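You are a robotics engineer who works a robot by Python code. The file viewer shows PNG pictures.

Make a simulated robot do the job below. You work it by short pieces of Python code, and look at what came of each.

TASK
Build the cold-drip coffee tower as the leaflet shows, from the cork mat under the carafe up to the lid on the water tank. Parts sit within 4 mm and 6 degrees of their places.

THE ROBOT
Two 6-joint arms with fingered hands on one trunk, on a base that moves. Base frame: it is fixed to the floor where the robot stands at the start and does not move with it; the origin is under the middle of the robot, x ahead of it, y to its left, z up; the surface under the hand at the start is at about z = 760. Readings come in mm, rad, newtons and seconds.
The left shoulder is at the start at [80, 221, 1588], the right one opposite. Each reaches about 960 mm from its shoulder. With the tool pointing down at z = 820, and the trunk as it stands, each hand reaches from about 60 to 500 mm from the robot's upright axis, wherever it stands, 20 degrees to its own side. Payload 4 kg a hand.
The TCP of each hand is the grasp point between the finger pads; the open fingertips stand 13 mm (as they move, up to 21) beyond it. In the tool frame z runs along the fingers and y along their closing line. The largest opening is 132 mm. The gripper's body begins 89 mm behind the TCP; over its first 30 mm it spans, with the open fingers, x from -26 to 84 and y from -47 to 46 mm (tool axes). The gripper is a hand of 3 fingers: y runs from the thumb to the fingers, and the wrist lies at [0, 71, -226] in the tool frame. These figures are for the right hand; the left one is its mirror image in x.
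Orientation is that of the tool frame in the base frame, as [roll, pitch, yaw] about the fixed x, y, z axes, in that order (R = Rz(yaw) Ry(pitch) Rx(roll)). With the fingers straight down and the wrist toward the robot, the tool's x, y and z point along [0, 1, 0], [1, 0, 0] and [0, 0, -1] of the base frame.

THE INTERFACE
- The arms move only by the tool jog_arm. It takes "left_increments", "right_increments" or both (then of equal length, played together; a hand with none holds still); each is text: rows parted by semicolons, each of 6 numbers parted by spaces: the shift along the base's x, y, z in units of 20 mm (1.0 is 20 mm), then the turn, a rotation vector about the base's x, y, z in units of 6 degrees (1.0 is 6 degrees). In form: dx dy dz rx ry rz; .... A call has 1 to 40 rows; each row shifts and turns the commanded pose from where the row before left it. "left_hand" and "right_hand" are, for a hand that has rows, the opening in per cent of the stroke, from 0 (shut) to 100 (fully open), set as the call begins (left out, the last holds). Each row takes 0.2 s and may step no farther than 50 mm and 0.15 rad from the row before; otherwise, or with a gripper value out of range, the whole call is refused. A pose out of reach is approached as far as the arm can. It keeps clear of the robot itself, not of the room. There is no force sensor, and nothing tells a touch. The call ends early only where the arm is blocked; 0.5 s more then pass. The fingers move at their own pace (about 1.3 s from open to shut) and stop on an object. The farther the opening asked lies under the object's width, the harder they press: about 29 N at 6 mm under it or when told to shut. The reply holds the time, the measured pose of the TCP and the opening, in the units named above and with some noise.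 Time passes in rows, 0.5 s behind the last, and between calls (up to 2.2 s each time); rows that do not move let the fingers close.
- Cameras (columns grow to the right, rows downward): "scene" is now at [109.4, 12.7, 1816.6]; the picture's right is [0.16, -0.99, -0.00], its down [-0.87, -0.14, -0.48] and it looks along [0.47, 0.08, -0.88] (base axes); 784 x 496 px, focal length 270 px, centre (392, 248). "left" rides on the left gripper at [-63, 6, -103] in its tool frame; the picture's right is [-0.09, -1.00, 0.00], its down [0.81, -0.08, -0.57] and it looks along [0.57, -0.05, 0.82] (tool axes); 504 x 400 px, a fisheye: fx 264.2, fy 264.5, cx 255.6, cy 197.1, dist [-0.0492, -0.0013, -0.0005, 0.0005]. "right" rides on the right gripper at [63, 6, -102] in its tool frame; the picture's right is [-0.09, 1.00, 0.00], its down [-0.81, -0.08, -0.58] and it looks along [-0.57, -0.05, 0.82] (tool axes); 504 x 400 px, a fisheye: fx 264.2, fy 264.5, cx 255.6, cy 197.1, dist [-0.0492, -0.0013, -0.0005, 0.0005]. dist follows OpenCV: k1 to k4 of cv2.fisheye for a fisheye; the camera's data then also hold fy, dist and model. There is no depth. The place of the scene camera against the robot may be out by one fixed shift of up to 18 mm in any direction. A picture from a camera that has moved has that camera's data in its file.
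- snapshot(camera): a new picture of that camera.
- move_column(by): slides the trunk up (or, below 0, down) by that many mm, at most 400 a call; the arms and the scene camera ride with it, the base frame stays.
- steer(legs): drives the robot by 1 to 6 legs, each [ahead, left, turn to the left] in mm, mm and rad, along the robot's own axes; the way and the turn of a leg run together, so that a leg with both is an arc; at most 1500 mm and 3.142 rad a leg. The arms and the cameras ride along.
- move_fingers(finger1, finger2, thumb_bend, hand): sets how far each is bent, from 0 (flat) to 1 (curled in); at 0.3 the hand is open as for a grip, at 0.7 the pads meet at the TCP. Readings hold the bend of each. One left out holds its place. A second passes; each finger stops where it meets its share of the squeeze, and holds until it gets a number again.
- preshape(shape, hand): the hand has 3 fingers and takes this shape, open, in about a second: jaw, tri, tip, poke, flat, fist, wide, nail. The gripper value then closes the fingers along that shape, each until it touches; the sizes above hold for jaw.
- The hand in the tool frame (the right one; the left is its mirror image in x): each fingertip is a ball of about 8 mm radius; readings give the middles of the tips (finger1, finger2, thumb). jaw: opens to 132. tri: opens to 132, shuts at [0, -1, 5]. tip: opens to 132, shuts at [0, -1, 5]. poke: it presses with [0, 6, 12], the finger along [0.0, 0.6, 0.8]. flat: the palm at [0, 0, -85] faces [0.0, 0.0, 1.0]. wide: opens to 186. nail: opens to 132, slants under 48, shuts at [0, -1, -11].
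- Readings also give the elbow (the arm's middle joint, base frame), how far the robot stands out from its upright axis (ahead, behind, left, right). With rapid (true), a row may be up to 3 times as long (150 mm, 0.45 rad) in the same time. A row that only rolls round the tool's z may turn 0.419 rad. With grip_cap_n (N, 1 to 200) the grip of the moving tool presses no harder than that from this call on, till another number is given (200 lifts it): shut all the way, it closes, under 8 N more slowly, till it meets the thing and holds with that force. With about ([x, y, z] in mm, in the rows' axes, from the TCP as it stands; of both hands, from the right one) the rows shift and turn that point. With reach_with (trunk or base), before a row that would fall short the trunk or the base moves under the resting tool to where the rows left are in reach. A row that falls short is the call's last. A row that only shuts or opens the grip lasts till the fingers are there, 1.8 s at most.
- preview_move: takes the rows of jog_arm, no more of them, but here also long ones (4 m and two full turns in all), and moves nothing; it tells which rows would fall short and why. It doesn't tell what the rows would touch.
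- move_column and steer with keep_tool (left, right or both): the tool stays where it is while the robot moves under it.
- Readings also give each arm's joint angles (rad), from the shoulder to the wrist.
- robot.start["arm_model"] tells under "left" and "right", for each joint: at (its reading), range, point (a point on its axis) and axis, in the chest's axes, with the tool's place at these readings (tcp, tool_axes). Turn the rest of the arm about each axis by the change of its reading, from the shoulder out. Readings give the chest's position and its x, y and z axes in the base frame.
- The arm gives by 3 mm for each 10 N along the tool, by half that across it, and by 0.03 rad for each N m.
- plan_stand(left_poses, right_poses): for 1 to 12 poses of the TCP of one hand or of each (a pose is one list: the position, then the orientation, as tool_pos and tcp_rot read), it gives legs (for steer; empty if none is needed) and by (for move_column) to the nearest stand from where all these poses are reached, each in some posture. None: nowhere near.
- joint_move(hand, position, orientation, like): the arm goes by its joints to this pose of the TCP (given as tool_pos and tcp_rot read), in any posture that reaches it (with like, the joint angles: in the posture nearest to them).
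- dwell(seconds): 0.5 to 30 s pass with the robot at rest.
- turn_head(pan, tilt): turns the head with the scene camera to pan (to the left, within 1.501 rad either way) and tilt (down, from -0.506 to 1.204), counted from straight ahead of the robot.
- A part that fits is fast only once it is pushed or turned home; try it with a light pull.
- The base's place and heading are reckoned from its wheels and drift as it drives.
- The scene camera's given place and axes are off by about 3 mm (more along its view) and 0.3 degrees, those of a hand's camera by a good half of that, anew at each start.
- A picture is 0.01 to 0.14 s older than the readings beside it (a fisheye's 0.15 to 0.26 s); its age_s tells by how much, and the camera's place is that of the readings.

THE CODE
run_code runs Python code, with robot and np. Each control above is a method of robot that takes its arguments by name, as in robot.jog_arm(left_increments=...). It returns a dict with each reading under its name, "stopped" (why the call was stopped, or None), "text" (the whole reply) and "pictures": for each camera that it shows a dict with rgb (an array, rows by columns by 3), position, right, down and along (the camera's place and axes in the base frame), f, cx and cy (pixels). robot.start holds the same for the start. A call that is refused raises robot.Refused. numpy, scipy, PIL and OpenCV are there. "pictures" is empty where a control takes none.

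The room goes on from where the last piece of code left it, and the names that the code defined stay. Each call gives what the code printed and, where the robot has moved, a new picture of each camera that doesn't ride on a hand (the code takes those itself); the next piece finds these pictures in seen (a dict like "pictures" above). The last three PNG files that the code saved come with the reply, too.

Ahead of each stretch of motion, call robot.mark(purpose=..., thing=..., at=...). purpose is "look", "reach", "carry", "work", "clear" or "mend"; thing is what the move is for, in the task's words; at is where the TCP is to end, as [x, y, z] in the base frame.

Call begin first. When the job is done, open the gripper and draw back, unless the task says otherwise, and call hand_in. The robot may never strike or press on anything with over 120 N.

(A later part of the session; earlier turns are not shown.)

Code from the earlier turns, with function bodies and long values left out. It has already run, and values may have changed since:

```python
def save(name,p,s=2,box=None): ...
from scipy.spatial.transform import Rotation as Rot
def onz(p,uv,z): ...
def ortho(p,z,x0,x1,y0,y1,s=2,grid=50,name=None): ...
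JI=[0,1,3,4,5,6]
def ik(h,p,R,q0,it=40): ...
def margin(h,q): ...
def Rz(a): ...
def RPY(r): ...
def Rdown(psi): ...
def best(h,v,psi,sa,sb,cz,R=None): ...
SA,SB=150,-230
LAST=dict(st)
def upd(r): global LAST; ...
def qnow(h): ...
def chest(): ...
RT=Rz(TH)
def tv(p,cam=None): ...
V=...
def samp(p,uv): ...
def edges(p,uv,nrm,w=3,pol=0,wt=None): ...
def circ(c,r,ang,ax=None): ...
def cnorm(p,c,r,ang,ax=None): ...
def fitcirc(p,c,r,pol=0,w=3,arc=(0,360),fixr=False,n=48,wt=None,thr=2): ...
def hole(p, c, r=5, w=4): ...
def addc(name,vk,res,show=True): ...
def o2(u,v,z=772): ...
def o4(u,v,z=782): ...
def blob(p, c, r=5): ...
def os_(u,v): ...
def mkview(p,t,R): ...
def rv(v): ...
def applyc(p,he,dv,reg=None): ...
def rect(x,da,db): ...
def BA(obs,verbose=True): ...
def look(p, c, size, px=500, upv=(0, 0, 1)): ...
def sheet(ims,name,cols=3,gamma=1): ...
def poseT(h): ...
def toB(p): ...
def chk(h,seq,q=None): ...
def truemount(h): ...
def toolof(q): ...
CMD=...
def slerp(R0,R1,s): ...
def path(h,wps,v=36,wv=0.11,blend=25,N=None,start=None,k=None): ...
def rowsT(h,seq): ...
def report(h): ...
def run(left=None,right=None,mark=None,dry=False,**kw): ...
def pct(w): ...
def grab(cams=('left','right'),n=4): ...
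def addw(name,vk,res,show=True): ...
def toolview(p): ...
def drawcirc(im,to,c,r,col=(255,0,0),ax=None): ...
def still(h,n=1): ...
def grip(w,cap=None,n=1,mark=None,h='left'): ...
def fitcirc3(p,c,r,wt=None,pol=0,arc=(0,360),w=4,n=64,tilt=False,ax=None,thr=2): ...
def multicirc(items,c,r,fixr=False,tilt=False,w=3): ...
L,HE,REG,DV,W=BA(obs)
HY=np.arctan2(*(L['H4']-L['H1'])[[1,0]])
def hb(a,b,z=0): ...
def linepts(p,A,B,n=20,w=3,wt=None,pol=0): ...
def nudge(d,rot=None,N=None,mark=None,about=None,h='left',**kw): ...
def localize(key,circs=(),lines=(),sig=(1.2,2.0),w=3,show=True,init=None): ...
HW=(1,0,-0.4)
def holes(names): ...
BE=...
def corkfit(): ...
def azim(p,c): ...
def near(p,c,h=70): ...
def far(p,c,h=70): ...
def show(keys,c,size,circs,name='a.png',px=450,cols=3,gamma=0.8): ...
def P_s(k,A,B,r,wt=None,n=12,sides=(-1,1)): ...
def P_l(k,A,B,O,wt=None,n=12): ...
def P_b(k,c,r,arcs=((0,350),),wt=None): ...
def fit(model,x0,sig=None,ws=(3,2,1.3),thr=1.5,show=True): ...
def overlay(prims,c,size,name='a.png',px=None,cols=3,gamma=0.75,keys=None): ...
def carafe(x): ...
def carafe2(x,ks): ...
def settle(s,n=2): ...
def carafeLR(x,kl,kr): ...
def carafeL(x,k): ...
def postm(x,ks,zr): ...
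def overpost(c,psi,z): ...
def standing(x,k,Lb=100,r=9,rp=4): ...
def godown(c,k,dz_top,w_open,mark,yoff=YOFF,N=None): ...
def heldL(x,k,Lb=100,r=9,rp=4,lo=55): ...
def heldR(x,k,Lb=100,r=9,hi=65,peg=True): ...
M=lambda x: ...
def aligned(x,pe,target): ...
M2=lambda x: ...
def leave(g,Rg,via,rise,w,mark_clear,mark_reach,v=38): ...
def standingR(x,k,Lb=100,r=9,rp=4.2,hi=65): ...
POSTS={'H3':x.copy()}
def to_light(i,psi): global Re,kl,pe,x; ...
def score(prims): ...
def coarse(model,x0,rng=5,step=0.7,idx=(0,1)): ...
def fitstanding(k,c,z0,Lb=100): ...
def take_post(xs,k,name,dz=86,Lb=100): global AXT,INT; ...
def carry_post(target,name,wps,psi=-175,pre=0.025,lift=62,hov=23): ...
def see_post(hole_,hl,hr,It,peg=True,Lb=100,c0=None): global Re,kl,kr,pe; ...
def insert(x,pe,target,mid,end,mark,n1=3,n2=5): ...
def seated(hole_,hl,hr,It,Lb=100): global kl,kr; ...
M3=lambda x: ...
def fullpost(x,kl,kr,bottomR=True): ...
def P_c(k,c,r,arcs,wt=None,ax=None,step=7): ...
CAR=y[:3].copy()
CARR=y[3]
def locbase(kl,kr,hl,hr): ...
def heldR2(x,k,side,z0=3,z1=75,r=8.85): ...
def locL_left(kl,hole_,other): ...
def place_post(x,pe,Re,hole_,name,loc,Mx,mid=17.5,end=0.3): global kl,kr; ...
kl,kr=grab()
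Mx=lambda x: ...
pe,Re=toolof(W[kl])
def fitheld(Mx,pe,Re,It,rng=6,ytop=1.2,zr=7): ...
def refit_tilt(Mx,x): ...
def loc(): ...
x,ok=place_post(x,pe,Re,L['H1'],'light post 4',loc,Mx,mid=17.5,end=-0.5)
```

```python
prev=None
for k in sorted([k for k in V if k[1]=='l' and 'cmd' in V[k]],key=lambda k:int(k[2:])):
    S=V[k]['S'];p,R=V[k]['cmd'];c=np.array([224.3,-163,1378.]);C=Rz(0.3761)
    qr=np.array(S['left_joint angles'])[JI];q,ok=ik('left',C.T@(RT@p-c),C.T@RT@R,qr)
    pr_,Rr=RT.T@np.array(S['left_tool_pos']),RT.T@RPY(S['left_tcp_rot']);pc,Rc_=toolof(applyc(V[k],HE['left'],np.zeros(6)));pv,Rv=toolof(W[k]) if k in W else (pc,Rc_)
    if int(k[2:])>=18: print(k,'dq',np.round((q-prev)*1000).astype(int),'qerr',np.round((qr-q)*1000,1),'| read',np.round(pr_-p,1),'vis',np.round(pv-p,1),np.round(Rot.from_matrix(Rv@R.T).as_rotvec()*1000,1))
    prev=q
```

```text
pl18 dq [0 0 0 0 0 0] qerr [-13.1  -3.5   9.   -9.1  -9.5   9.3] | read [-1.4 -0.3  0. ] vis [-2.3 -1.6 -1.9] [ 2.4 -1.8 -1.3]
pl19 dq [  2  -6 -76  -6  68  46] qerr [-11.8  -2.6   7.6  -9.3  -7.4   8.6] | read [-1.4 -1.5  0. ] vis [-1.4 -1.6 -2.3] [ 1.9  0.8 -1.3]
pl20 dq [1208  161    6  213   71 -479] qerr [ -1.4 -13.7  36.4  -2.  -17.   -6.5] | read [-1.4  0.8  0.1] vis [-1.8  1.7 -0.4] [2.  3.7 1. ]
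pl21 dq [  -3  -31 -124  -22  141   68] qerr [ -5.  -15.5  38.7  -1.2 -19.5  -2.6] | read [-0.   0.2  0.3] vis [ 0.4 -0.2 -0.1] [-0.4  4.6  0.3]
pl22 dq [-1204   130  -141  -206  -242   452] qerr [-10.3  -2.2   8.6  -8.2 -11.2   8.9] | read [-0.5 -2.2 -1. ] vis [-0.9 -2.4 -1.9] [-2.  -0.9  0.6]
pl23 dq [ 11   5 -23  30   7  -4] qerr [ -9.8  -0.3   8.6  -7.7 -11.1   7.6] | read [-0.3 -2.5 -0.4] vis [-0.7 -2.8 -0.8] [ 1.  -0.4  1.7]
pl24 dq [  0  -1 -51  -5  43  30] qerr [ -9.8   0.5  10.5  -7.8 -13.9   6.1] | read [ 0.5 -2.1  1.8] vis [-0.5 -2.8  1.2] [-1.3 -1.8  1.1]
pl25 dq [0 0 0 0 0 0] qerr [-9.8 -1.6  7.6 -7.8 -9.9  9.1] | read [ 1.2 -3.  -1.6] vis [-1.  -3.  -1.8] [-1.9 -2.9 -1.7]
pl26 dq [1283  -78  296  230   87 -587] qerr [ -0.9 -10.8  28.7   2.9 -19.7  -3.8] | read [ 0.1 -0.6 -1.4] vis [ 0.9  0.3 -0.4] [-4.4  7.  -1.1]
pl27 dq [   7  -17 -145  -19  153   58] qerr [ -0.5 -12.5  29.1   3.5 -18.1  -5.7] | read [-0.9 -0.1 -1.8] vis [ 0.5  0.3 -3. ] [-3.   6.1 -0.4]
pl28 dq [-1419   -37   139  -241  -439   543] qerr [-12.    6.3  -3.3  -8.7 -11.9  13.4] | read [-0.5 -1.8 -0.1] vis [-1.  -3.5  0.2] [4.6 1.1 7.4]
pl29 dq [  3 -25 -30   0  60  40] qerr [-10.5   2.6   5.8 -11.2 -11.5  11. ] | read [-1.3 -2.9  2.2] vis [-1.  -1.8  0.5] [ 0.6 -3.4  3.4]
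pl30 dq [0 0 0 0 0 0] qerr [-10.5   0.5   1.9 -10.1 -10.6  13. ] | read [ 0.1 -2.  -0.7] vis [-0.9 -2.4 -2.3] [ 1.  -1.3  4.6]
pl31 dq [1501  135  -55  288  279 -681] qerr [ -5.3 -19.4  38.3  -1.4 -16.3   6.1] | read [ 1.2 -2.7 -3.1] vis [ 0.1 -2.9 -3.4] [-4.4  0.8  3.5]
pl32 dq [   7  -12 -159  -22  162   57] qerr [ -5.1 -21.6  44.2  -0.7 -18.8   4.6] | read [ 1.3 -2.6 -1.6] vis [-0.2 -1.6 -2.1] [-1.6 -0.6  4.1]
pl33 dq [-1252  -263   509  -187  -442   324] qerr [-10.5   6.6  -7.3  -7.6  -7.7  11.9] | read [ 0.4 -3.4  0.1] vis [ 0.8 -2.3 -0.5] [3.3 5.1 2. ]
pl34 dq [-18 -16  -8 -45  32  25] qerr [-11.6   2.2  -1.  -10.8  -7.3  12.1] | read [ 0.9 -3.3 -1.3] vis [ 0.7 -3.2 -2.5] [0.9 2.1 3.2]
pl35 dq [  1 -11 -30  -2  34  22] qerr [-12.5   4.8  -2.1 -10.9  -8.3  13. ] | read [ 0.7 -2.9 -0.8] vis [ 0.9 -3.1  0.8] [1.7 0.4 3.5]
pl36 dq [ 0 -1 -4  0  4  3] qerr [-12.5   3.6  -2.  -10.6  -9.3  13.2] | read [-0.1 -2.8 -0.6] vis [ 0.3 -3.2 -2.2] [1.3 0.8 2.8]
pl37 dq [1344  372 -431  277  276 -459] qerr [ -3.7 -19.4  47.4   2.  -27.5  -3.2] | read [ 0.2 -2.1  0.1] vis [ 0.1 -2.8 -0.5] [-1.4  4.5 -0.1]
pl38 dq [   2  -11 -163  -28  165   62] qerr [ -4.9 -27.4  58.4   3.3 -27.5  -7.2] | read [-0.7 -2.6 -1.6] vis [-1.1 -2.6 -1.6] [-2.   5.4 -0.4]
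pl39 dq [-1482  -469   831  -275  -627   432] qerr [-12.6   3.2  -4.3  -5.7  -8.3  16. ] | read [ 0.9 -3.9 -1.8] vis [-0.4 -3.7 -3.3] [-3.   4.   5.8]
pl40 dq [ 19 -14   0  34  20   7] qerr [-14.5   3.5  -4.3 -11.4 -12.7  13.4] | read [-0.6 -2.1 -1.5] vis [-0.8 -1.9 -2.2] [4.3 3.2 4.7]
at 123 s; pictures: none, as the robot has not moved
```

```python
def push_in(x,target,name,end=-0.3,pre=-2.5,n=4):
    d=np.asarray(target)+[0,0,end]-x[:3];p0,R0=CMD['left'];p1=p0+[d[0],d[1],pre]
    s=path('left',[(p1,R0)],N=2,k=0.3)+path('left',[(p0+d,R0)],N=n,start=(p1,R0),k=0.3)
    return run(settle(s,2),mark=('carry',name))
def recheck(Mx,It,hole_,loc,name='b.png',dz=55,size=160):
    global kl,kr,pe,Re
    kl,kr=grab();loc();pe,Re=toolof(W[kl]);print('tool',pe-CMD['left'][0],Rot.from_matrix(Re@CMD['left'][1].T).as_rotvec()*1000)
    c=pe+Re@It if It is not None else hole_
    x=fit(Mx,[*c,0,0],sig=[3,3,2.5,.05,.05],ws=(3,2,1.3));print('off',x[:3]-hole_,'tilt',x[3:]*1000,'in tool',Re.T@(x[:3]-pe))
    overlay(Mx(x),hole_+[0,0,dz],size,px=600,name=name);return x
pe,Re=toolof(W[kl]);It=Re.T@(x[:3]-pe)
push_in(x,L['H1'],'light post 4')
x=recheck(Mx,It,L['H1'],loc)
if x[2]-L['H1'][2]<2.5:
    grip(36,mark=('clear','light post 4'),n=2)
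    x=recheck(Mx,None,L['H1'],loc,'a.png');POSTS['H1']=x.copy()
```

```text
left t=124.5 cmd [ 515.8 -397.9  872.2] meas-cmd [ 0.4 -3.1  1.3] rot [2.4 0.9 4.7] w 12.2 cz 1377.7
['pl41', 'pr41']
pl41 dv [-0.6 -0.7 -0.2  0.3 -0.5 -2.6] res [0.09, 0.17, 0.21, 0.08]
pr41 dv [ 0.3 -0.8  1.1  0.3 -0.  -0.7] res [0.22, 0.11, 0.18]
tool [ 0.75 -3.6   3.07] [ 0.36 -0.72  4.24]
[ 514.026 -403.948  791.504    0.018    0.022] sd [0.07 0.23 0.18 0.   0.  ] res 0.13(26) -0.38(9) -0.20(12) 0.31(10) 0.13(12) -0.04(7) -0.21(4) 0.41(10)
off [ 0.55 -2.92  4.56] tilt [17.77 21.95] in tool [ 0.76  0.86 83.86]
at 125 s; pictures: scene, b.png
```

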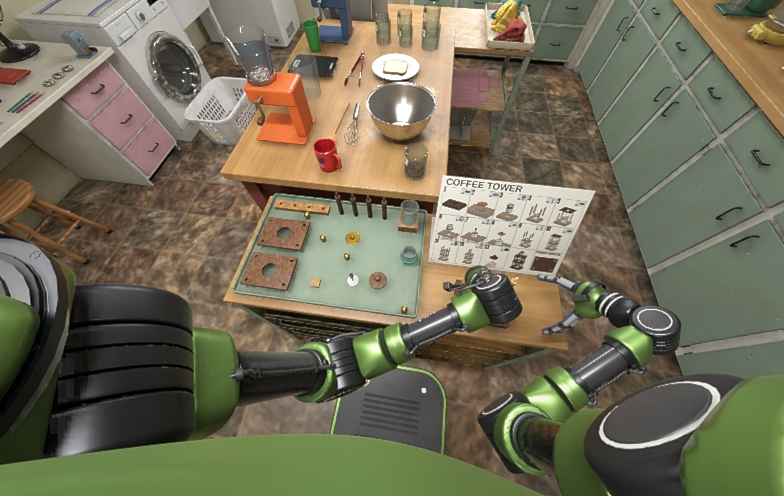

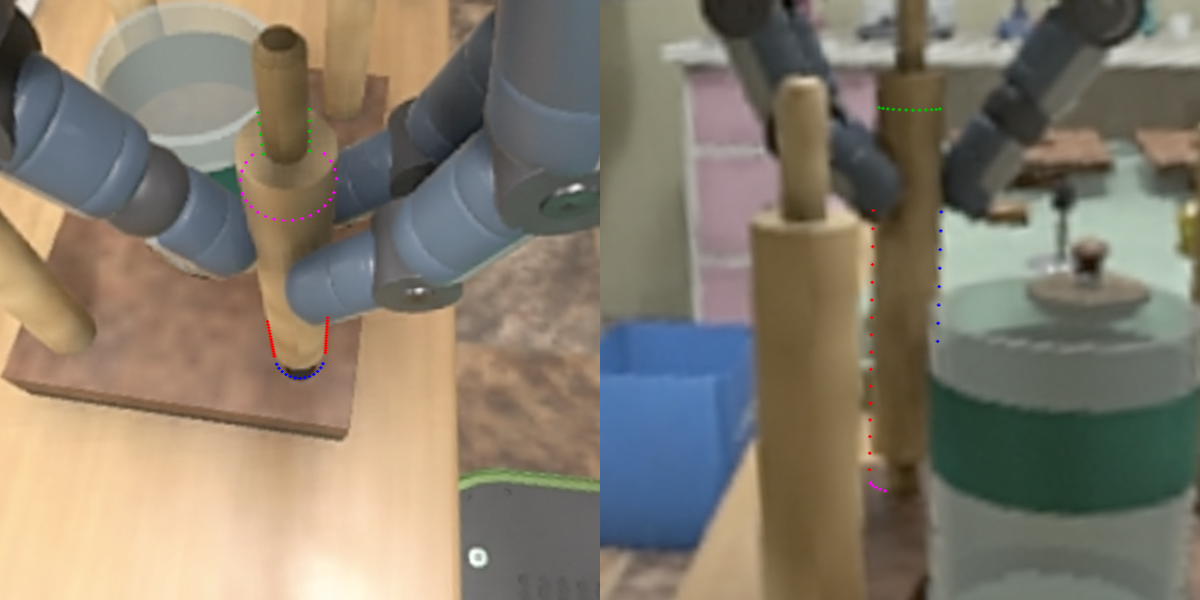

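```python
def loc():
    localize(kl,[(CAR,CARR,None,[(-130,-30)])],[BE['left'],(hb(-62,40),hb(-62,78)),(hb(62,62),hb(62,80))]);localize(kr,[],[BE['front'],BE['back'],BE['right']])
y=fitheld(Mx,pe,Re,np.array([0.5,0.8,76.]),rng=3,zr=4);y=refit_tilt(Mx,y);print('pressed: off',y[:3]-L['H1'],'tilt',y[3:]*1000,Re.T@(y[:3]-pe));It=Re.T@(y[:3]-pe)
p0,R0=CMD['left'];run(settle(path('left',[(p0+[0,0,8.0],R0)],N=2)),mark=('mend','light post 4'))
kl,kr=grab();loc();pe,Re=toolof(W[kl]);print('tool',pe-CMD['left'][0],Rot.from_matrix(Re@CMD['left'][1].T).as_rotvec()*1000)
x=fitheld(Mx,pe,Re,It,rng=3,zr=3);x=refit_tilt(Mx,x);print('off',x[:3]-L['H1'],'tilt',x[3:]*1000,'in tool',Re.T@(x[:3]-pe))
pr=Mx(x)+[P_c(k,L['H1'],5.25,[(0,350)],step=20) for k in (kl,kr)];overlay(pr,L['H1']+[0,0,60],170);overlay(pr,L['H1']+[0,0,12],50,name='b.png',px=600)
```

```text
[ 514.229 -404.001  801.232    0.017    0.027] sd [0.05 0.09 0.18 0.   0.  ] res 0.10(22) -0.02(13) 0.35(20) 0.18(10) 0.08(11) 0.01(8) 0.01(5) 1.07(12)
[ 514.229 -403.999  801.245    0.017    0.028] sd [0.05 0.09 0.18 0.   0.  ] res 0.10(22) -0.02(13) 0.32(21) 0.15(10) 0.08(11) 0.01(8) -0.01(5) 1.05(12)
pressed: off [ 0.75 -2.97 14.3 ] tilt [17.28 27.69] [ 0.99  0.88 74.12]
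left t=125.5 cmd [ 515.8 -397.9  880.2] meas-cmd [-0.6 -1.7 -1.6] rot [4.4 1.1 3.7] w 11.8 cz 1378.4
['pl42', 'pr42']
pl42 dv [ 0.6  0.  -1.4  0.3 -0.2  0.4] res [0.13, 0.12, 0.16, 0.11]
pr42 dv [ 1.2 -1.   0.6  0.9  0.6  3.5] res [0.53, 0.29, 0.27]
tool [-0.41 -2.07 -3.24] [2.74 2.31 5.69]
[ 513.98  -403.003  802.93     0.002    0.027] sd [0.06 0.09 0.13 0.   0.  ] res -0.00(21) 0.03(13) 0.11(21) 0.30(8) -0.39(12) 0.67(8) -0.10(5) 0.14(9)
[ 513.981 -403.006  802.928    0.002    0.027] sd [0.06 0.09 0.13 0.   0.  ] res -0.00(21) 0.03(13) 0.11(21) 0.30(8) -0.39(12) 0.67(8) -0.10(5) 0.14(9)
off [ 0.51 -1.98 15.98] tilt [ 1.72 27.02] in tool [ 1.8  -0.18 74.11]
at 126 s; pictures: scene, a.png, b.png
```

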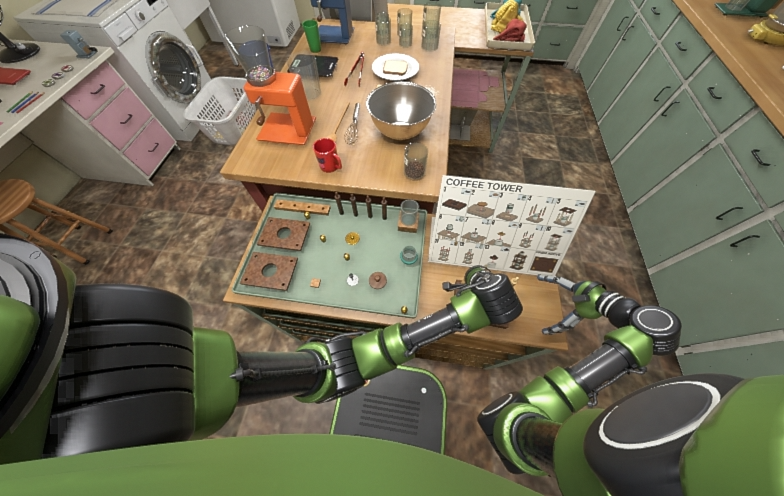

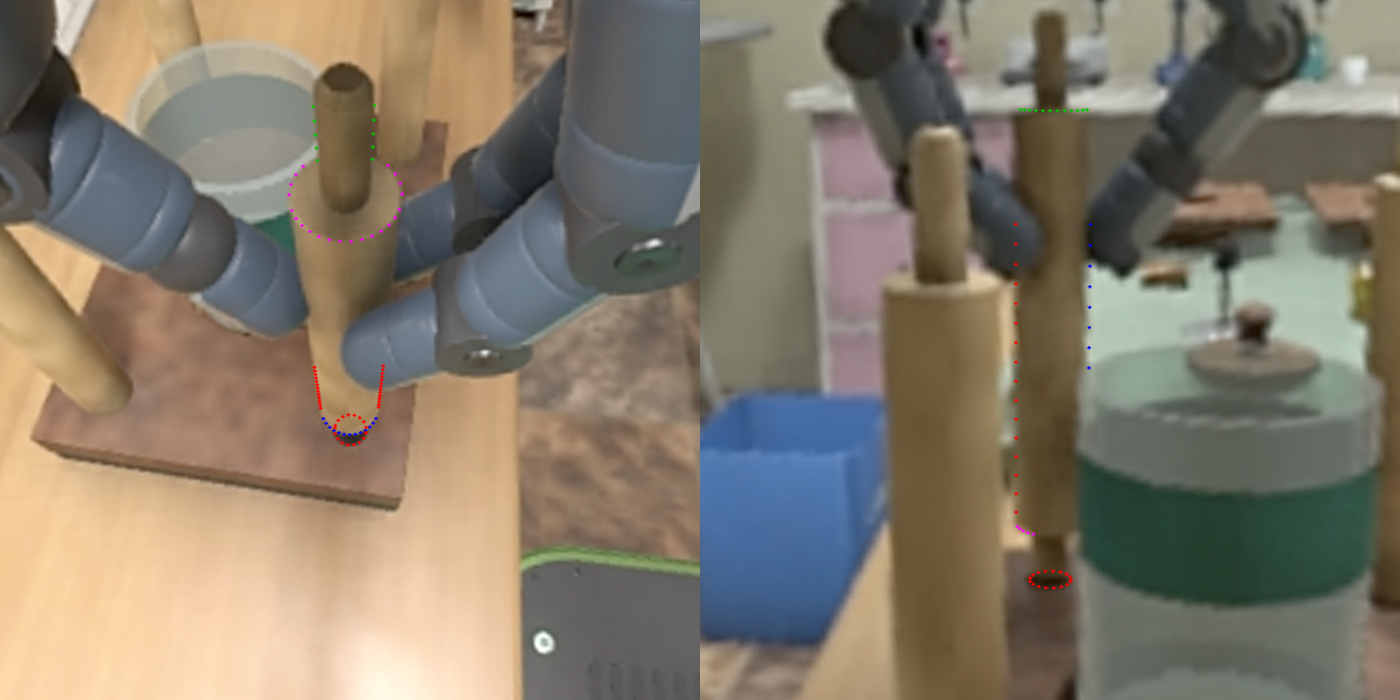

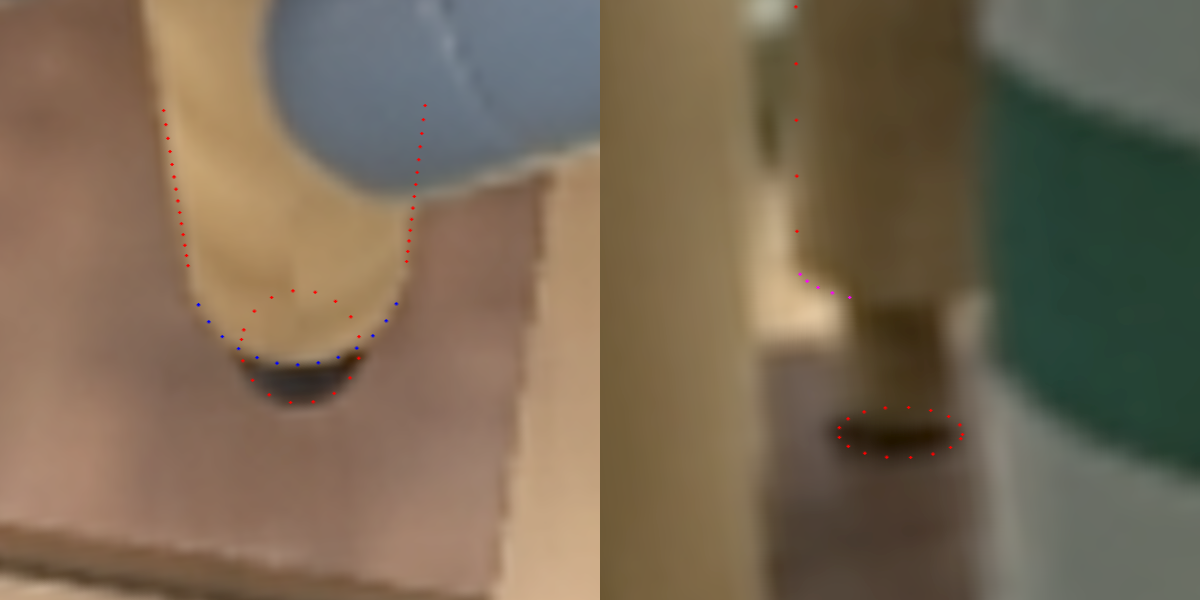

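```python
def tipoff(x,target,Lp=13): return x[:2]-Lp*np.array(x[3:5])-np.asarray(target)[:2]
def refresh(Mx,loc,It,axT,hole_):
    global kl,kr,pe,Re
    kl,kr=grab();loc();pe,Re=toolof(W[kl]);ax=Re@axT;print('tool',pe-CMD['left'][0],Rot.from_matrix(Re@CMD['left'][1].T).as_rotvec()*1000)
    x=fit(Mx,[*(pe+Re@It),ax[0]/ax[2],ax[1]/ax[2]],sig=[3,3,2,.05,.05],ws=(3,2,1.3));print('off',x[:3]-hole_,'tilt',x[3:]*1000,'in tool',Re.T@(x[:3]-pe));return x
def intool(x): return Re.T@(x[:3]-pe),Re.T@[x[3],x[4],1]
def loc():
    localize(kl,[(CAR,CARR,None,[(-130,-30)])],[BE['left'],(hb(-62,50),hb(-62,78)),(hb(62,62),hb(62,80))]);localize(kr,[],[BE['front'],BE['back'],BE['right']])
It,axT=intool(x);t=tipoff(x,L['H1']);p0,R0=CMD['left']
run(settle(path('left',[(p0+[-t[0],-t[1]+0.2,-0.3],R0)],N=2)),mark=('mend','light post 4'))
x=refresh(Mx,loc,It,axT,L['H1']);t=tipoff(x,L['H1']);print('tip',t)
overlay(Mx(x)+[P_c(k,L['H1'],5.25,[(0,350)],step=20) for k in (kl,kr)],L['H1']+[0,0,12],50,px=500)
if np.hypot(*t)<0.9:
    It,axT=intool(x);p0,R0=CMD['left'];dz=L['H1'][2]-x[2]
    run(settle(path('left',[(p0+[0,0,dz],R0)],N=5)),mark=('carry','light post 4'))
    x=refresh(Mx,loc,It,axT,L['H1']);overlay(Mx(x),L['H1']+[0,0,55],160,px=600,name='b.png')
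```

```text
left t=126.4 cmd [ 515.3 -395.4  879.9] meas-cmd [-0.2 -2.2 -1.8] rot [4.4 1.1 3.7] w 11.6 cz 1378.4
['pl43', 'pr43']
pl43 dv [-0.2 -1.7  0.5 -0.1 -0.8 -1.3] res [0.06, 0.07, 0.23, 0.08]
pr43 dv [ 0.3 -1.1  1.1  0.5 -0.1  0.3] res [0.37, 0.08, 0.14]
tool [-0.8  -3.04 -2.96] [2.58 0.51 3.86]
[ 514.234 -399.827  803.395   -0.016    0.007] sd [0.06 0.1  0.11 0.   0.  ] res -0.27(23) 0.05(13) 0.26(22) 0.27(9) -0.13(9) 0.48(8) 0.03(5) 0.06(12)
off [ 0.76  1.2  16.45] tilt [-15.9    7.05] in tool [ 0.29 -1.31 73.58]
tip [0.97 1.11]
at 126 s; pictures: scene, a.png
```

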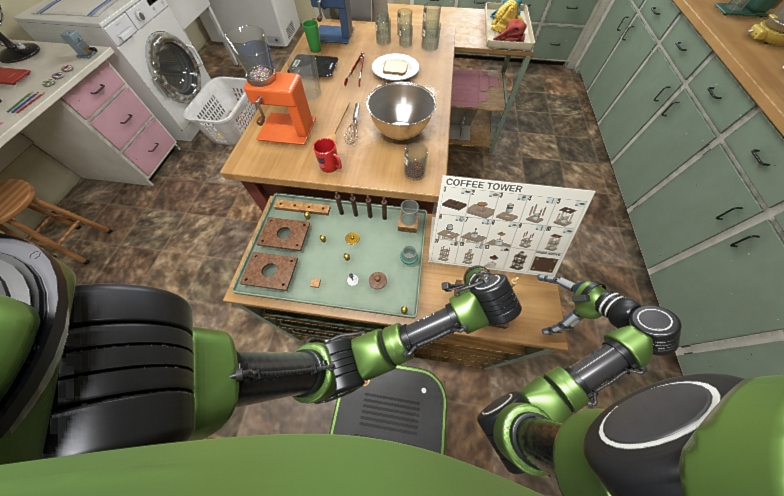

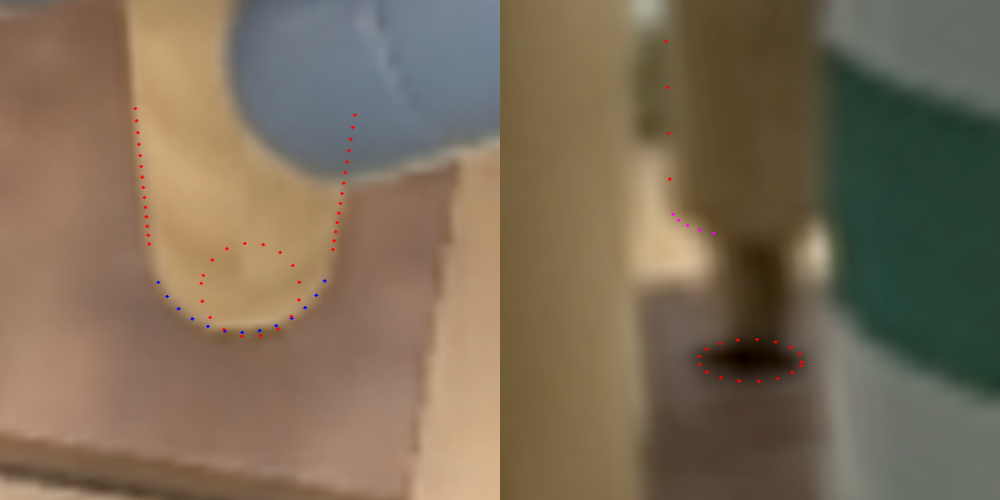

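```python
It,axT=intool(x);p0,R0=CMD['left'];dz=L['H1'][2]-x[2]+0.3;p1=p0+[-0.9,-0.5,-1.0]
run(settle(path('left',[(p1,R0)],N=1,k=1)+path('left',[(p1+[0,0,dz+1.0],R0)],N=5,start=(p1,R0))),mark=('carry','light post 4'))
x=refresh(Mx,loc,It,axT,L['H1']);overlay(Mx(x),L['H1']+[0,0,55],160,px=600,name='b.png')
```

```text
left t=128.7 cmd [ 514.4 -395.9  863.8] meas-cmd [-0.1 -2.4 -0.5] rot [2.4 0.9 4.7] w 11.4 cz 1378.5
['pl44', 'pr44']
pl44 dv [-0.2  0.7 -1.2  2.4 -0.9 -1.5] res [0.16, 0.1, 0.25, 0.12]
pr44 dv [ 0.3 -0.9  1.   0.1  0.   0.1] res [0.17, 0.14, 0.16]
tool [-0.3  -3.45 -2.6 ] [ 3.05 -1.14  5.06]
[ 513.322 -400.859  787.406   -0.007    0.003] sd [0.06 0.1  0.13 0.   0.  ] res -0.07(22) 0.03(13) 0.27(21) 0.29(9) 0.07(13) 0.63(8) -0.12(2) 0.05(11)
off [-0.15  0.17  0.46] tilt [-6.74  3.31] in tool [ 0.37 -0.67 73.79]
at 129 s; pictures: scene, b.png
```

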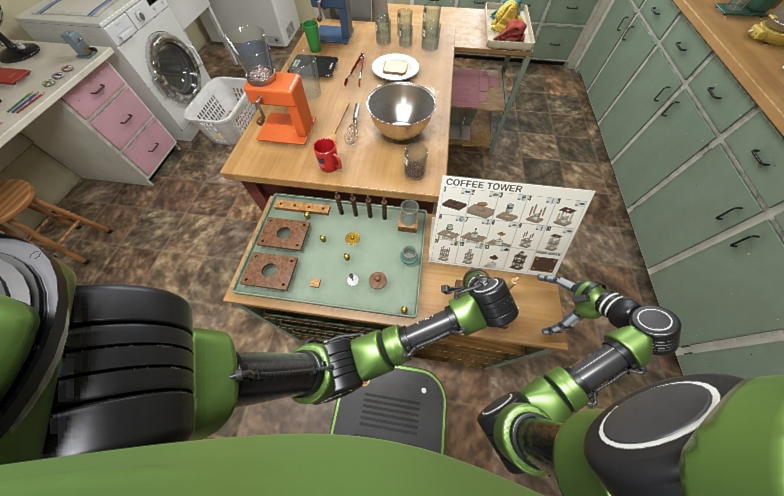

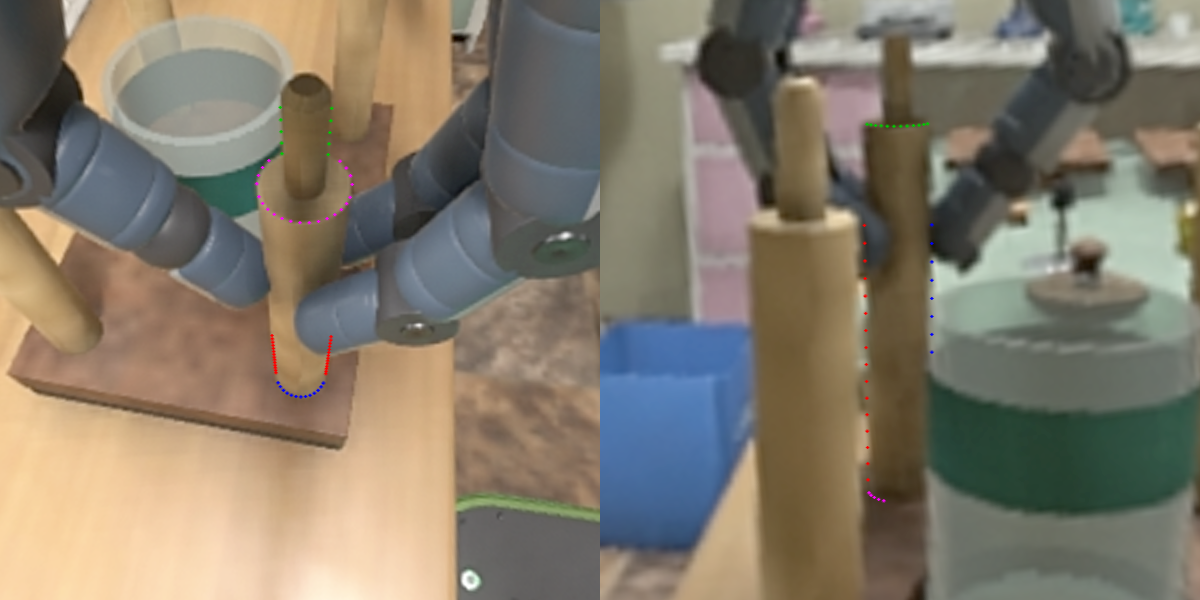

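```python
grip(29,mark=('clear','light post 4'),n=2)
x=recheck(Mx,None,L['H1'],loc,'a.png');POSTS['H1']=x.copy()
print({k:np.round(v[:2]-L[k][:2],2) for k,v in POSTS.items()})
for nm in ('Ac','Bc'):
    for k in ('pl0','pl1','pl3'): print(nm,k,fitcirc(W[k],L[nm],25,arc=(-90,110) if k=='pl0' else ((20,160) if nm=='Bc' else (0,360)),wt=(1,0,-0.5)))
print(fitcirc(W['pl0'],L['Ac'],25,wt=(1,-0.3,0) ),fitcirc(W['pl0'],L['Bc'],25,wt=(1,-0.3,0)))
AY=np.arctan2(*(L['A4']-L['A1'])[[1,0]]);BY=np.arctan2(*(L['B4']-L['B1'])[[1,0]]);print(np.degrees([AY,BY,HY]))
for P,yw in (('A',AY),('B',BY)):
    pb=lambda a,b,z=0:L[P+'c']+Rz(yw)@[a,b,z]
    for k in ('pl0','pl1','pl3','pl4'):
        out=[]
        for A,B,ax in ((pb(-57,-70),pb(-57,70),0),(pb(57,-70),pb(57,70),0),(pb(-50,-78),pb(50,-78),1),(pb(-50,78),pb(50,78),1)):
            X,e,nn,s=linepts(W[k],A,B);Y=(onz(W[k],e,L['Ac'][2])-L[P+'c'])@Rz(yw);out.append('%.2f/%.2f'%(np.median(Y[:,ax]),np.median(np.abs(Y[:,ax]-np.median(Y[:,ax])))))
        print(P,k,out)
im=[ortho(W['pl0'],794.9,470,780,120,330,2.6,grid=0),ortho(W['ps12' if 'ps12' in W else 'ps3'],794.9,470,780,120,330,2.6,grid=0)];sheet(im,'b.png',2)
sheet([look(W[k],c,s,500)[0] for k,c,s in (('pl4',[552,147,788],60),('pl5',[552,147,788],60),('pr19',[620,147,785],300))],'c.png') if 'pl5' in W else sheet([look(W[k],c,s,500)[0] for k,c,s in (('pl4',[520,147,788],60),('pl1',[640,170,788],60),('pr19',[620,147,785],300))],'c.png')
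for cz in (1378,1430,1470,1510,1550,1587):
    print(cz,'A',[round(best('left',(552,225,z),1,SA-6,SB,cz)[0],2) for z in (795,830,860)],'B',[round(best('left',(697,227,z),1,SA-6,SB,cz)[0],2) for z in (795,830,860)],'tower',[round(best('left',(553,-465,z),-182,SA-6,SB,cz)[0],2) for z in (900,945,1010,1055)])
```

```text
left t=130.6 cmd [ 514.4 -395.9  863.8] meas-cmd [-1.  -3.5 -2.1] rot [4.4 1.1 3.7] w 29.4 cz 1378.4
['pl45', 'pr45']
pl45 dv [-0.3 -1.2 -1.2  0.7 -0.8 -1.7] res [0.11, 0.1, 0.24, 0.06]
pr45 dv [ 0.2 -1.1  1.1  0.3 -0.2 -0.7] res [0.36, 0.09, 0.18]
tool [-1.28 -3.52 -3.94] [4.41 1.55 4.74]
[ 513.239 -400.869  787.914    0.002   -0.001] sd [0.05 0.12 0.12 0.   0.  ] res -0.13(28) 0.16(13) 0.02(21) 0.08(9) 0.19(14) 0.29(8) 0.15(3) -0.04(12)
off [-0.24  0.16  0.97] tilt [ 1.6  -0.58] in tool [ 0.54 -1.71 71.92]
{'H3': array([ 0.6 , -0.35]), 'H2': array([-0.23,  0.26]), 'H4': array([ 0.08, -0.36]), 'H1': array([-0.24,  0.16])}
Ac pl0 (array([552.3 , 224.95, 794.93]), np.float64(24.512131987256517), np.float64(0.11776903062914185), np.float64(1.0))
Ac pl1 (array([551.76, 224.7 , 794.93]), np.float64(24.950696644435663), np.float64(0.07555102520591467), np.float64(1.0))
Ac pl3 (array([551.79, 224.49, 794.93]), np.float64(24.947455757697718), np.float64(0.0984315475161108), np.float64(1.0))
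Bc pl0 (array([697.54, 227.46, 794.87]), np.float64(24.361559573293867), np.float64(0.1175584428935397), np.float64(0.9791666666666666))
Bc pl1 (array([697.38, 227.2 , 794.87]), np.float64(24.95913739183073), np.float64(0.06065250419852014), np.float64(0.8541666666666666))
Bc pl3 (array([697.4 , 226.73, 794.87]), np.float64(25.360051827316568), np.float64(0.043581502119319285), np.float64(0.7916666666666666))
(array([552.1 , 224.6 , 794.93]), np.float64(24.866490630372716), np.float64(0.10513714599362271), np.float64(0.9583333333333334)) (array([697.16, 227.11, 794.87]), np.float64(24.688028325547887), np.float64(0.14233058749938704), np.float64(0.8541666666666666))
[ 0.94  1.03 -2.16]
A pl0 ['-57.84/2.50', '57.99/0.78', '-78.25/0.24', '85.23/0.30']
A pl1 ['-57.94/0.09', '58.08/1.23', '-78.24/0.12', '78.14/0.16']
A pl3 ['-57.71/0.08', '57.94/0.15', '-78.03/0.13', '84.36/0.14']
A pl4 ['-57.73/0.08', '58.14/0.42', '-77.98/0.07', '77.54/5.93']
B pl0 ['-58.98/0.23', '57.95/0.14', '-78.28/0.27', '84.90/1.30']
B pl1 ['-58.18/0.23', '58.02/4.79', '-78.29/0.27', '83.97/0.35']
B pl3 ['-58.11/0.21', '57.18/3.65', '-79.16/1.45', '85.30/0.16']
B pl4 ['-58.24/0.26', '59.24/2.66', '-80.91/1.00', '77.83/1.29']
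1378 A [np.float64(-0.26), np.float64(-0.35), np.float64(-0.42)] B [np.float64(-0.07), np.float64(-0.19), np.float64(-0.28)] tower [np.float64(0.51), np.float64(0.41), np.float64(0.27), np.float64(0.19)]
1430 A [np.float64(-0.11), np.float64(-0.21), np.float64(-0.29)] B [np.float64(0.22), np.float64(0.0), np.float64(-0.11)] tower [np.float64(0.62), np.float64(0.52), np.float64(0.38), np.float64(0.29)]
1470 A [np.float64(0.01), np.float64(-0.1), np.float64(-0.18)] B [-1, -1, np.float64(0.05)] tower [np.float64(0.72), np.float64(0.61), np.float64(0.47), np.float64(0.37)]
1510 A [np.float64(0.15), np.float64(0.02), np.float64(-0.07)] B [-1, -1, -1] tower [np.float64(0.81), np.float64(0.71), np.float64(0.55), np.float64(0.45)]
1550 A [np.float64(0.32), np.float64(0.16), np.float64(0.06)] B [-1, -1, -1] tower [np.float64(0.81), np.float64(0.81), np.float64(0.65), np.float64(0.54)]
1587 A [-1, np.float64(0.34), np.float64(0.19)] B [-1, -1, -1] tower [np.float64(0.7), np.float64(0.81), np.float64(0.74), np.float64(0.63)]
at 131 s; pictures: scene, a.png, b.png, c.png
```

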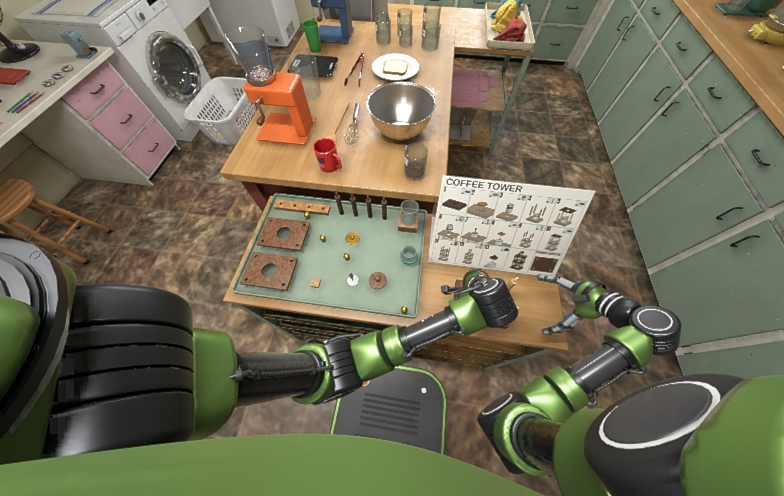

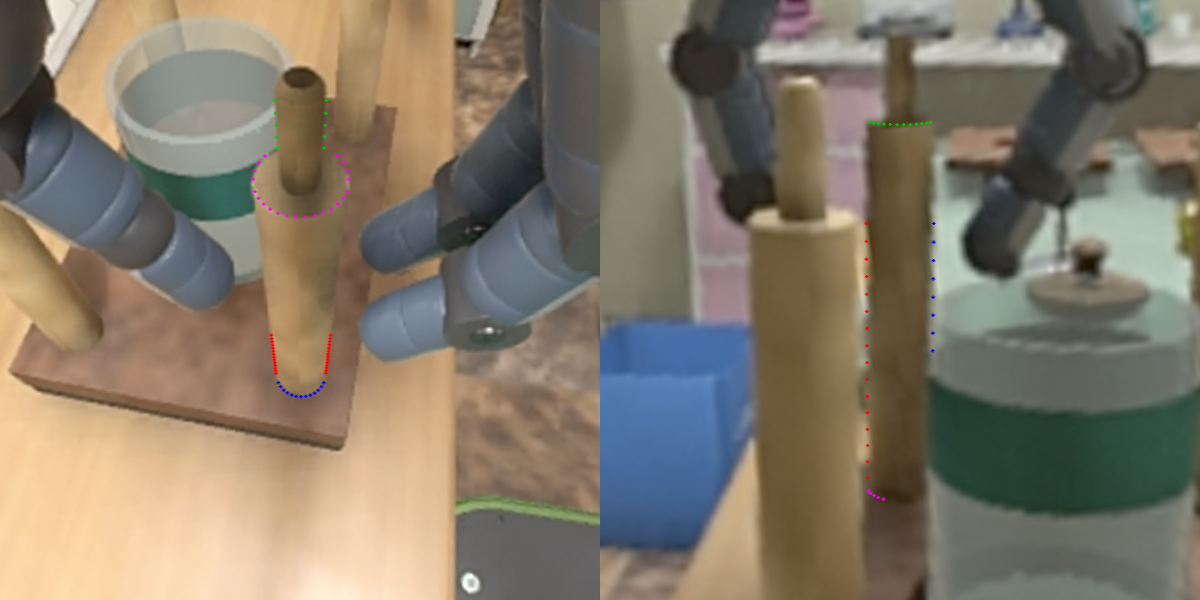

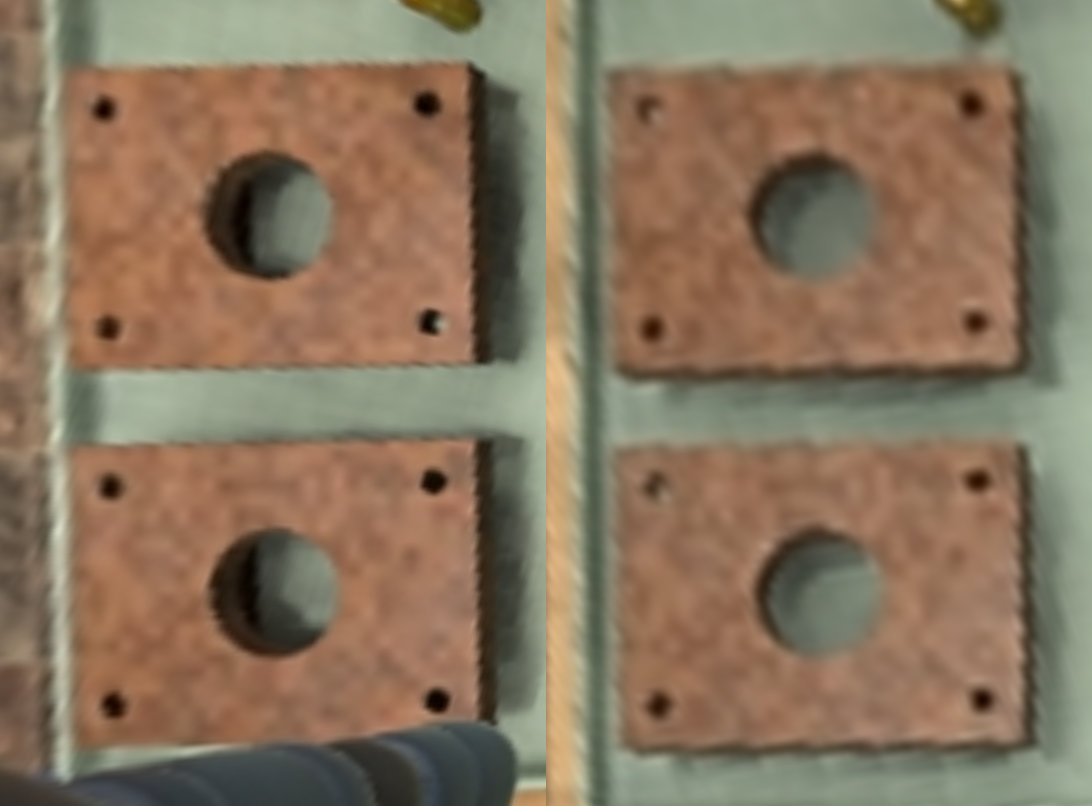

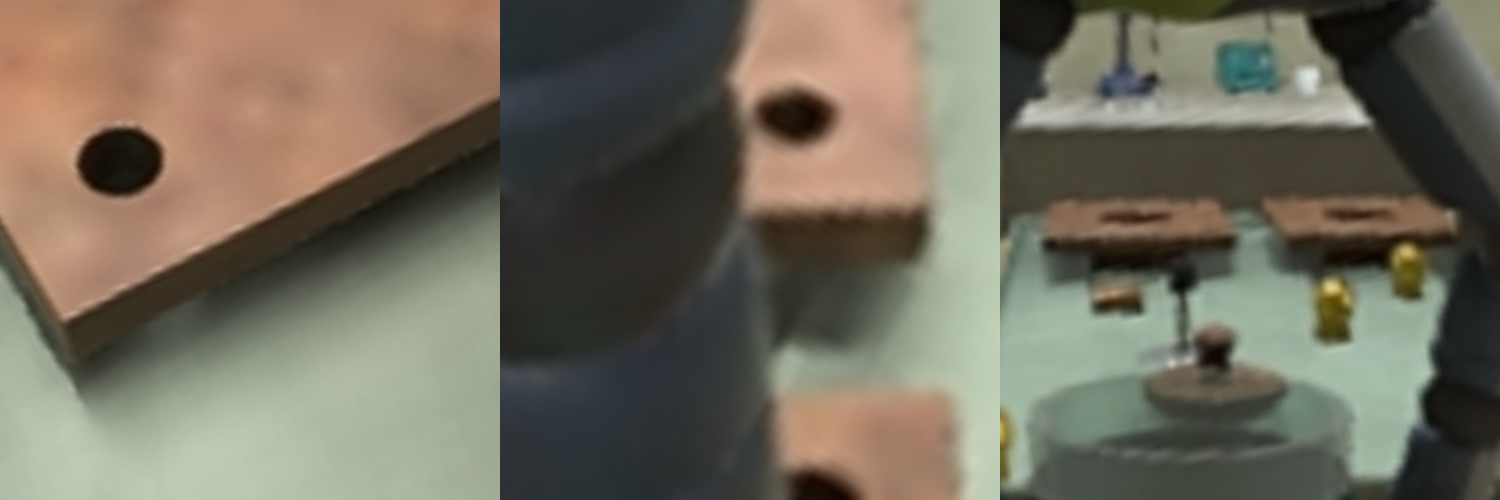

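```python
def chk_at(h,seq,dz,q):
    ms=[];Q=[];c,C=chest();c=c+[0,0,dz]
    for p,R in seq:
        q,ok=ik(h,C.T@(RT@p-c),C.T@RT@R,q);ms.append(margin(h,q).min() if ok else -9);Q.append(q)
    return np.array(ms),np.array(Q)
D=lambda a:Rdown(np.radians(a))
for dz in (50,58,66):
    st0=(CMD['left'][0]+[0,0,dz],CMD['left'][1])
    wps=[(st0[0]+[0,0,95-dz],st0[1]),([640,60,905],D(-112)),([688,205,838],D(-55)),([697.1,227.2,817],D(1)),([697.1,227.2,794.5],D(1))]
    s=path('left',wps,start=st0,blend=10,v=38,wv=0.13);m,Q=chk_at('left',s,dz,qnow('left'));print(dz,len(s),np.round(m,2),Q[-1])
```

```text
50 33 [ 0.43  0.39  0.34  0.32  0.31  0.31  0.31  0.31  0.32  0.34  0.35  0.37  0.39  0.41  0.42  0.42  0.39  0.36  0.33  0.31  0.28  0.26  0.25  0.21  0.17  0.13  0.1   0.07  0.06  0.06  0.07  0.17 -9.  ] [ 0.42  0.89  0.16 -0.26 -1.7  -0.35]
58 33 [ 0.43  0.39  0.35  0.34  0.33  0.32  0.33  0.33  0.35  0.36  0.38  0.39  0.41  0.43  0.44  0.43  0.4   0.38  0.35  0.32  0.3   0.28  0.27  0.23  0.19  0.15  0.12  0.1   0.09  0.1   0.12 -9.   -9.  ] [ 0.42  0.82  0.28 -0.26 -1.76 -0.36]
66 32 [ 0.43  0.39  0.37  0.35  0.34  0.34  0.35  0.36  0.37  0.39  0.4   0.42  0.44  0.45  0.46  0.43  0.4   0.38  0.35  0.32  0.3   0.29  0.26  0.22  0.18  0.15  0.13  0.13  0.14  0.17 -9.   -9.  ] [ 0.42  1.02 -0.16 -0.25 -1.52 -0.3 ]
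at 131 s; pictures: none, as the robot has not moved
```

```python
def column(by,mark,keep=None):
    robot.mark(purpose=mark[0],thing=mark[1],at=np.round(toB(mark[2] if len(mark)>2 else CMD['left'][0]+[0,0,by]),1).tolist())
    r=upd(robot.move_column(by=by,**({'keep_tool':keep} if keep else {})))
    for h in CMD:
        if keep not in (h,'both'): CMD[h]=(CMD[h][0]+[0,0,by],CMD[h][1])
        report(h)
    print(r['trunk travel left (down, up)']);return r
column(45,('clear','light post 4'))
p0,R0=CMD['left'];RBp=Rdown(BY)
wps=[(p0+[0,0,55],R0),([640,60,905],D(-112)),([688,205,838],D(-55)),([697.5,228.5,817],RBp)]
s=path('left',wps,blend=14,v=40,wv=0.135);print(np.round([p for p,R in s[:5]]))
run(s+path('left',[([697.5,228.5,793],RBp)],start=s[-1],N=3),dry=True);print(np.round(chk('left',s+path('left',[([697.5,228.5,793],RBp)],start=s[-1],N=3))[0],2))
```

```text
left t=131.6 cmd [ 514.4 -395.9  908.8] meas-cmd [-0.4 -2.8 -3. ] rot [4.4 1.1 3.7] w 29.4 cz 1420.5
right t=131.6 cmd [ 548.8 -619.2  911.6] meas-cmd [-0.1 -1.4 -1.7] rot [ 2.7 -0.  -2.8] w 132.0 cz 1420.5
[-675.0, 165.0]
[[ 514. -396.  917.]
 [ 514. -396.  939.]
 [ 517. -386.  962.]
 [ 527. -349.  958.]
 [ 538. -311.  953.]]
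left rows 34 max step 39.4 mm 0.133 rad min margin 0.03 q end [ 0.42  0.82  0.33 -0.26 -1.8  -0.38]
every row is in reach
left fingertips at the last pose, as now bent (base frame): [[592.0, 462.0, 785.0], [583.0, 484.0, 785.0], [544.0, 455.0, 786.0]]
[0.43 0.38 0.32 0.3  0.28 0.28 0.28 0.29 0.3  0.32 0.34 0.36 0.38 0.4  0.41 0.38 0.35 0.32 0.3  0.27 0.25 0.23 0.19 0.14 0.1  0.07 0.04 0.03 0.03 0.04 0.04 0.07 0.15 0.21]
at 132 s; pictures: scene
```

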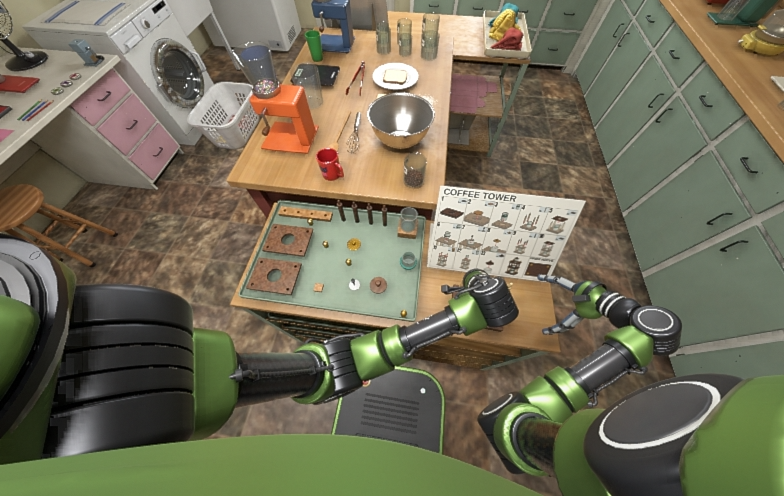

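```python
run(settle(s),mark=('reach','middle shelf'),left_hand=pct(127))
kl,kr=grab();save('l.png',V[kl],2.5);save('r.png',V[kr],2);print(LAST['left_fingertips'])
```

```text
left rows 33 max step 39.4 mm 0.133 rad min margin 0.03 q end [ 0.42  0.71  0.61 -0.28 -1.97 -0.43]
left t=139.1 cmd [697.5 228.5 817. ] meas-cmd [-2.  -4.  -1.7] rot [0.9 5.6 1.6] w 127.7 cz 1421.0
['pl46', 'pr46']
[[-12.4, 71.5, 5.1], [12.1, 71.8, 5.1], [-0.5, -73.4, 4.3]]
at 139 s; pictures: scene, l.png, r.png
```

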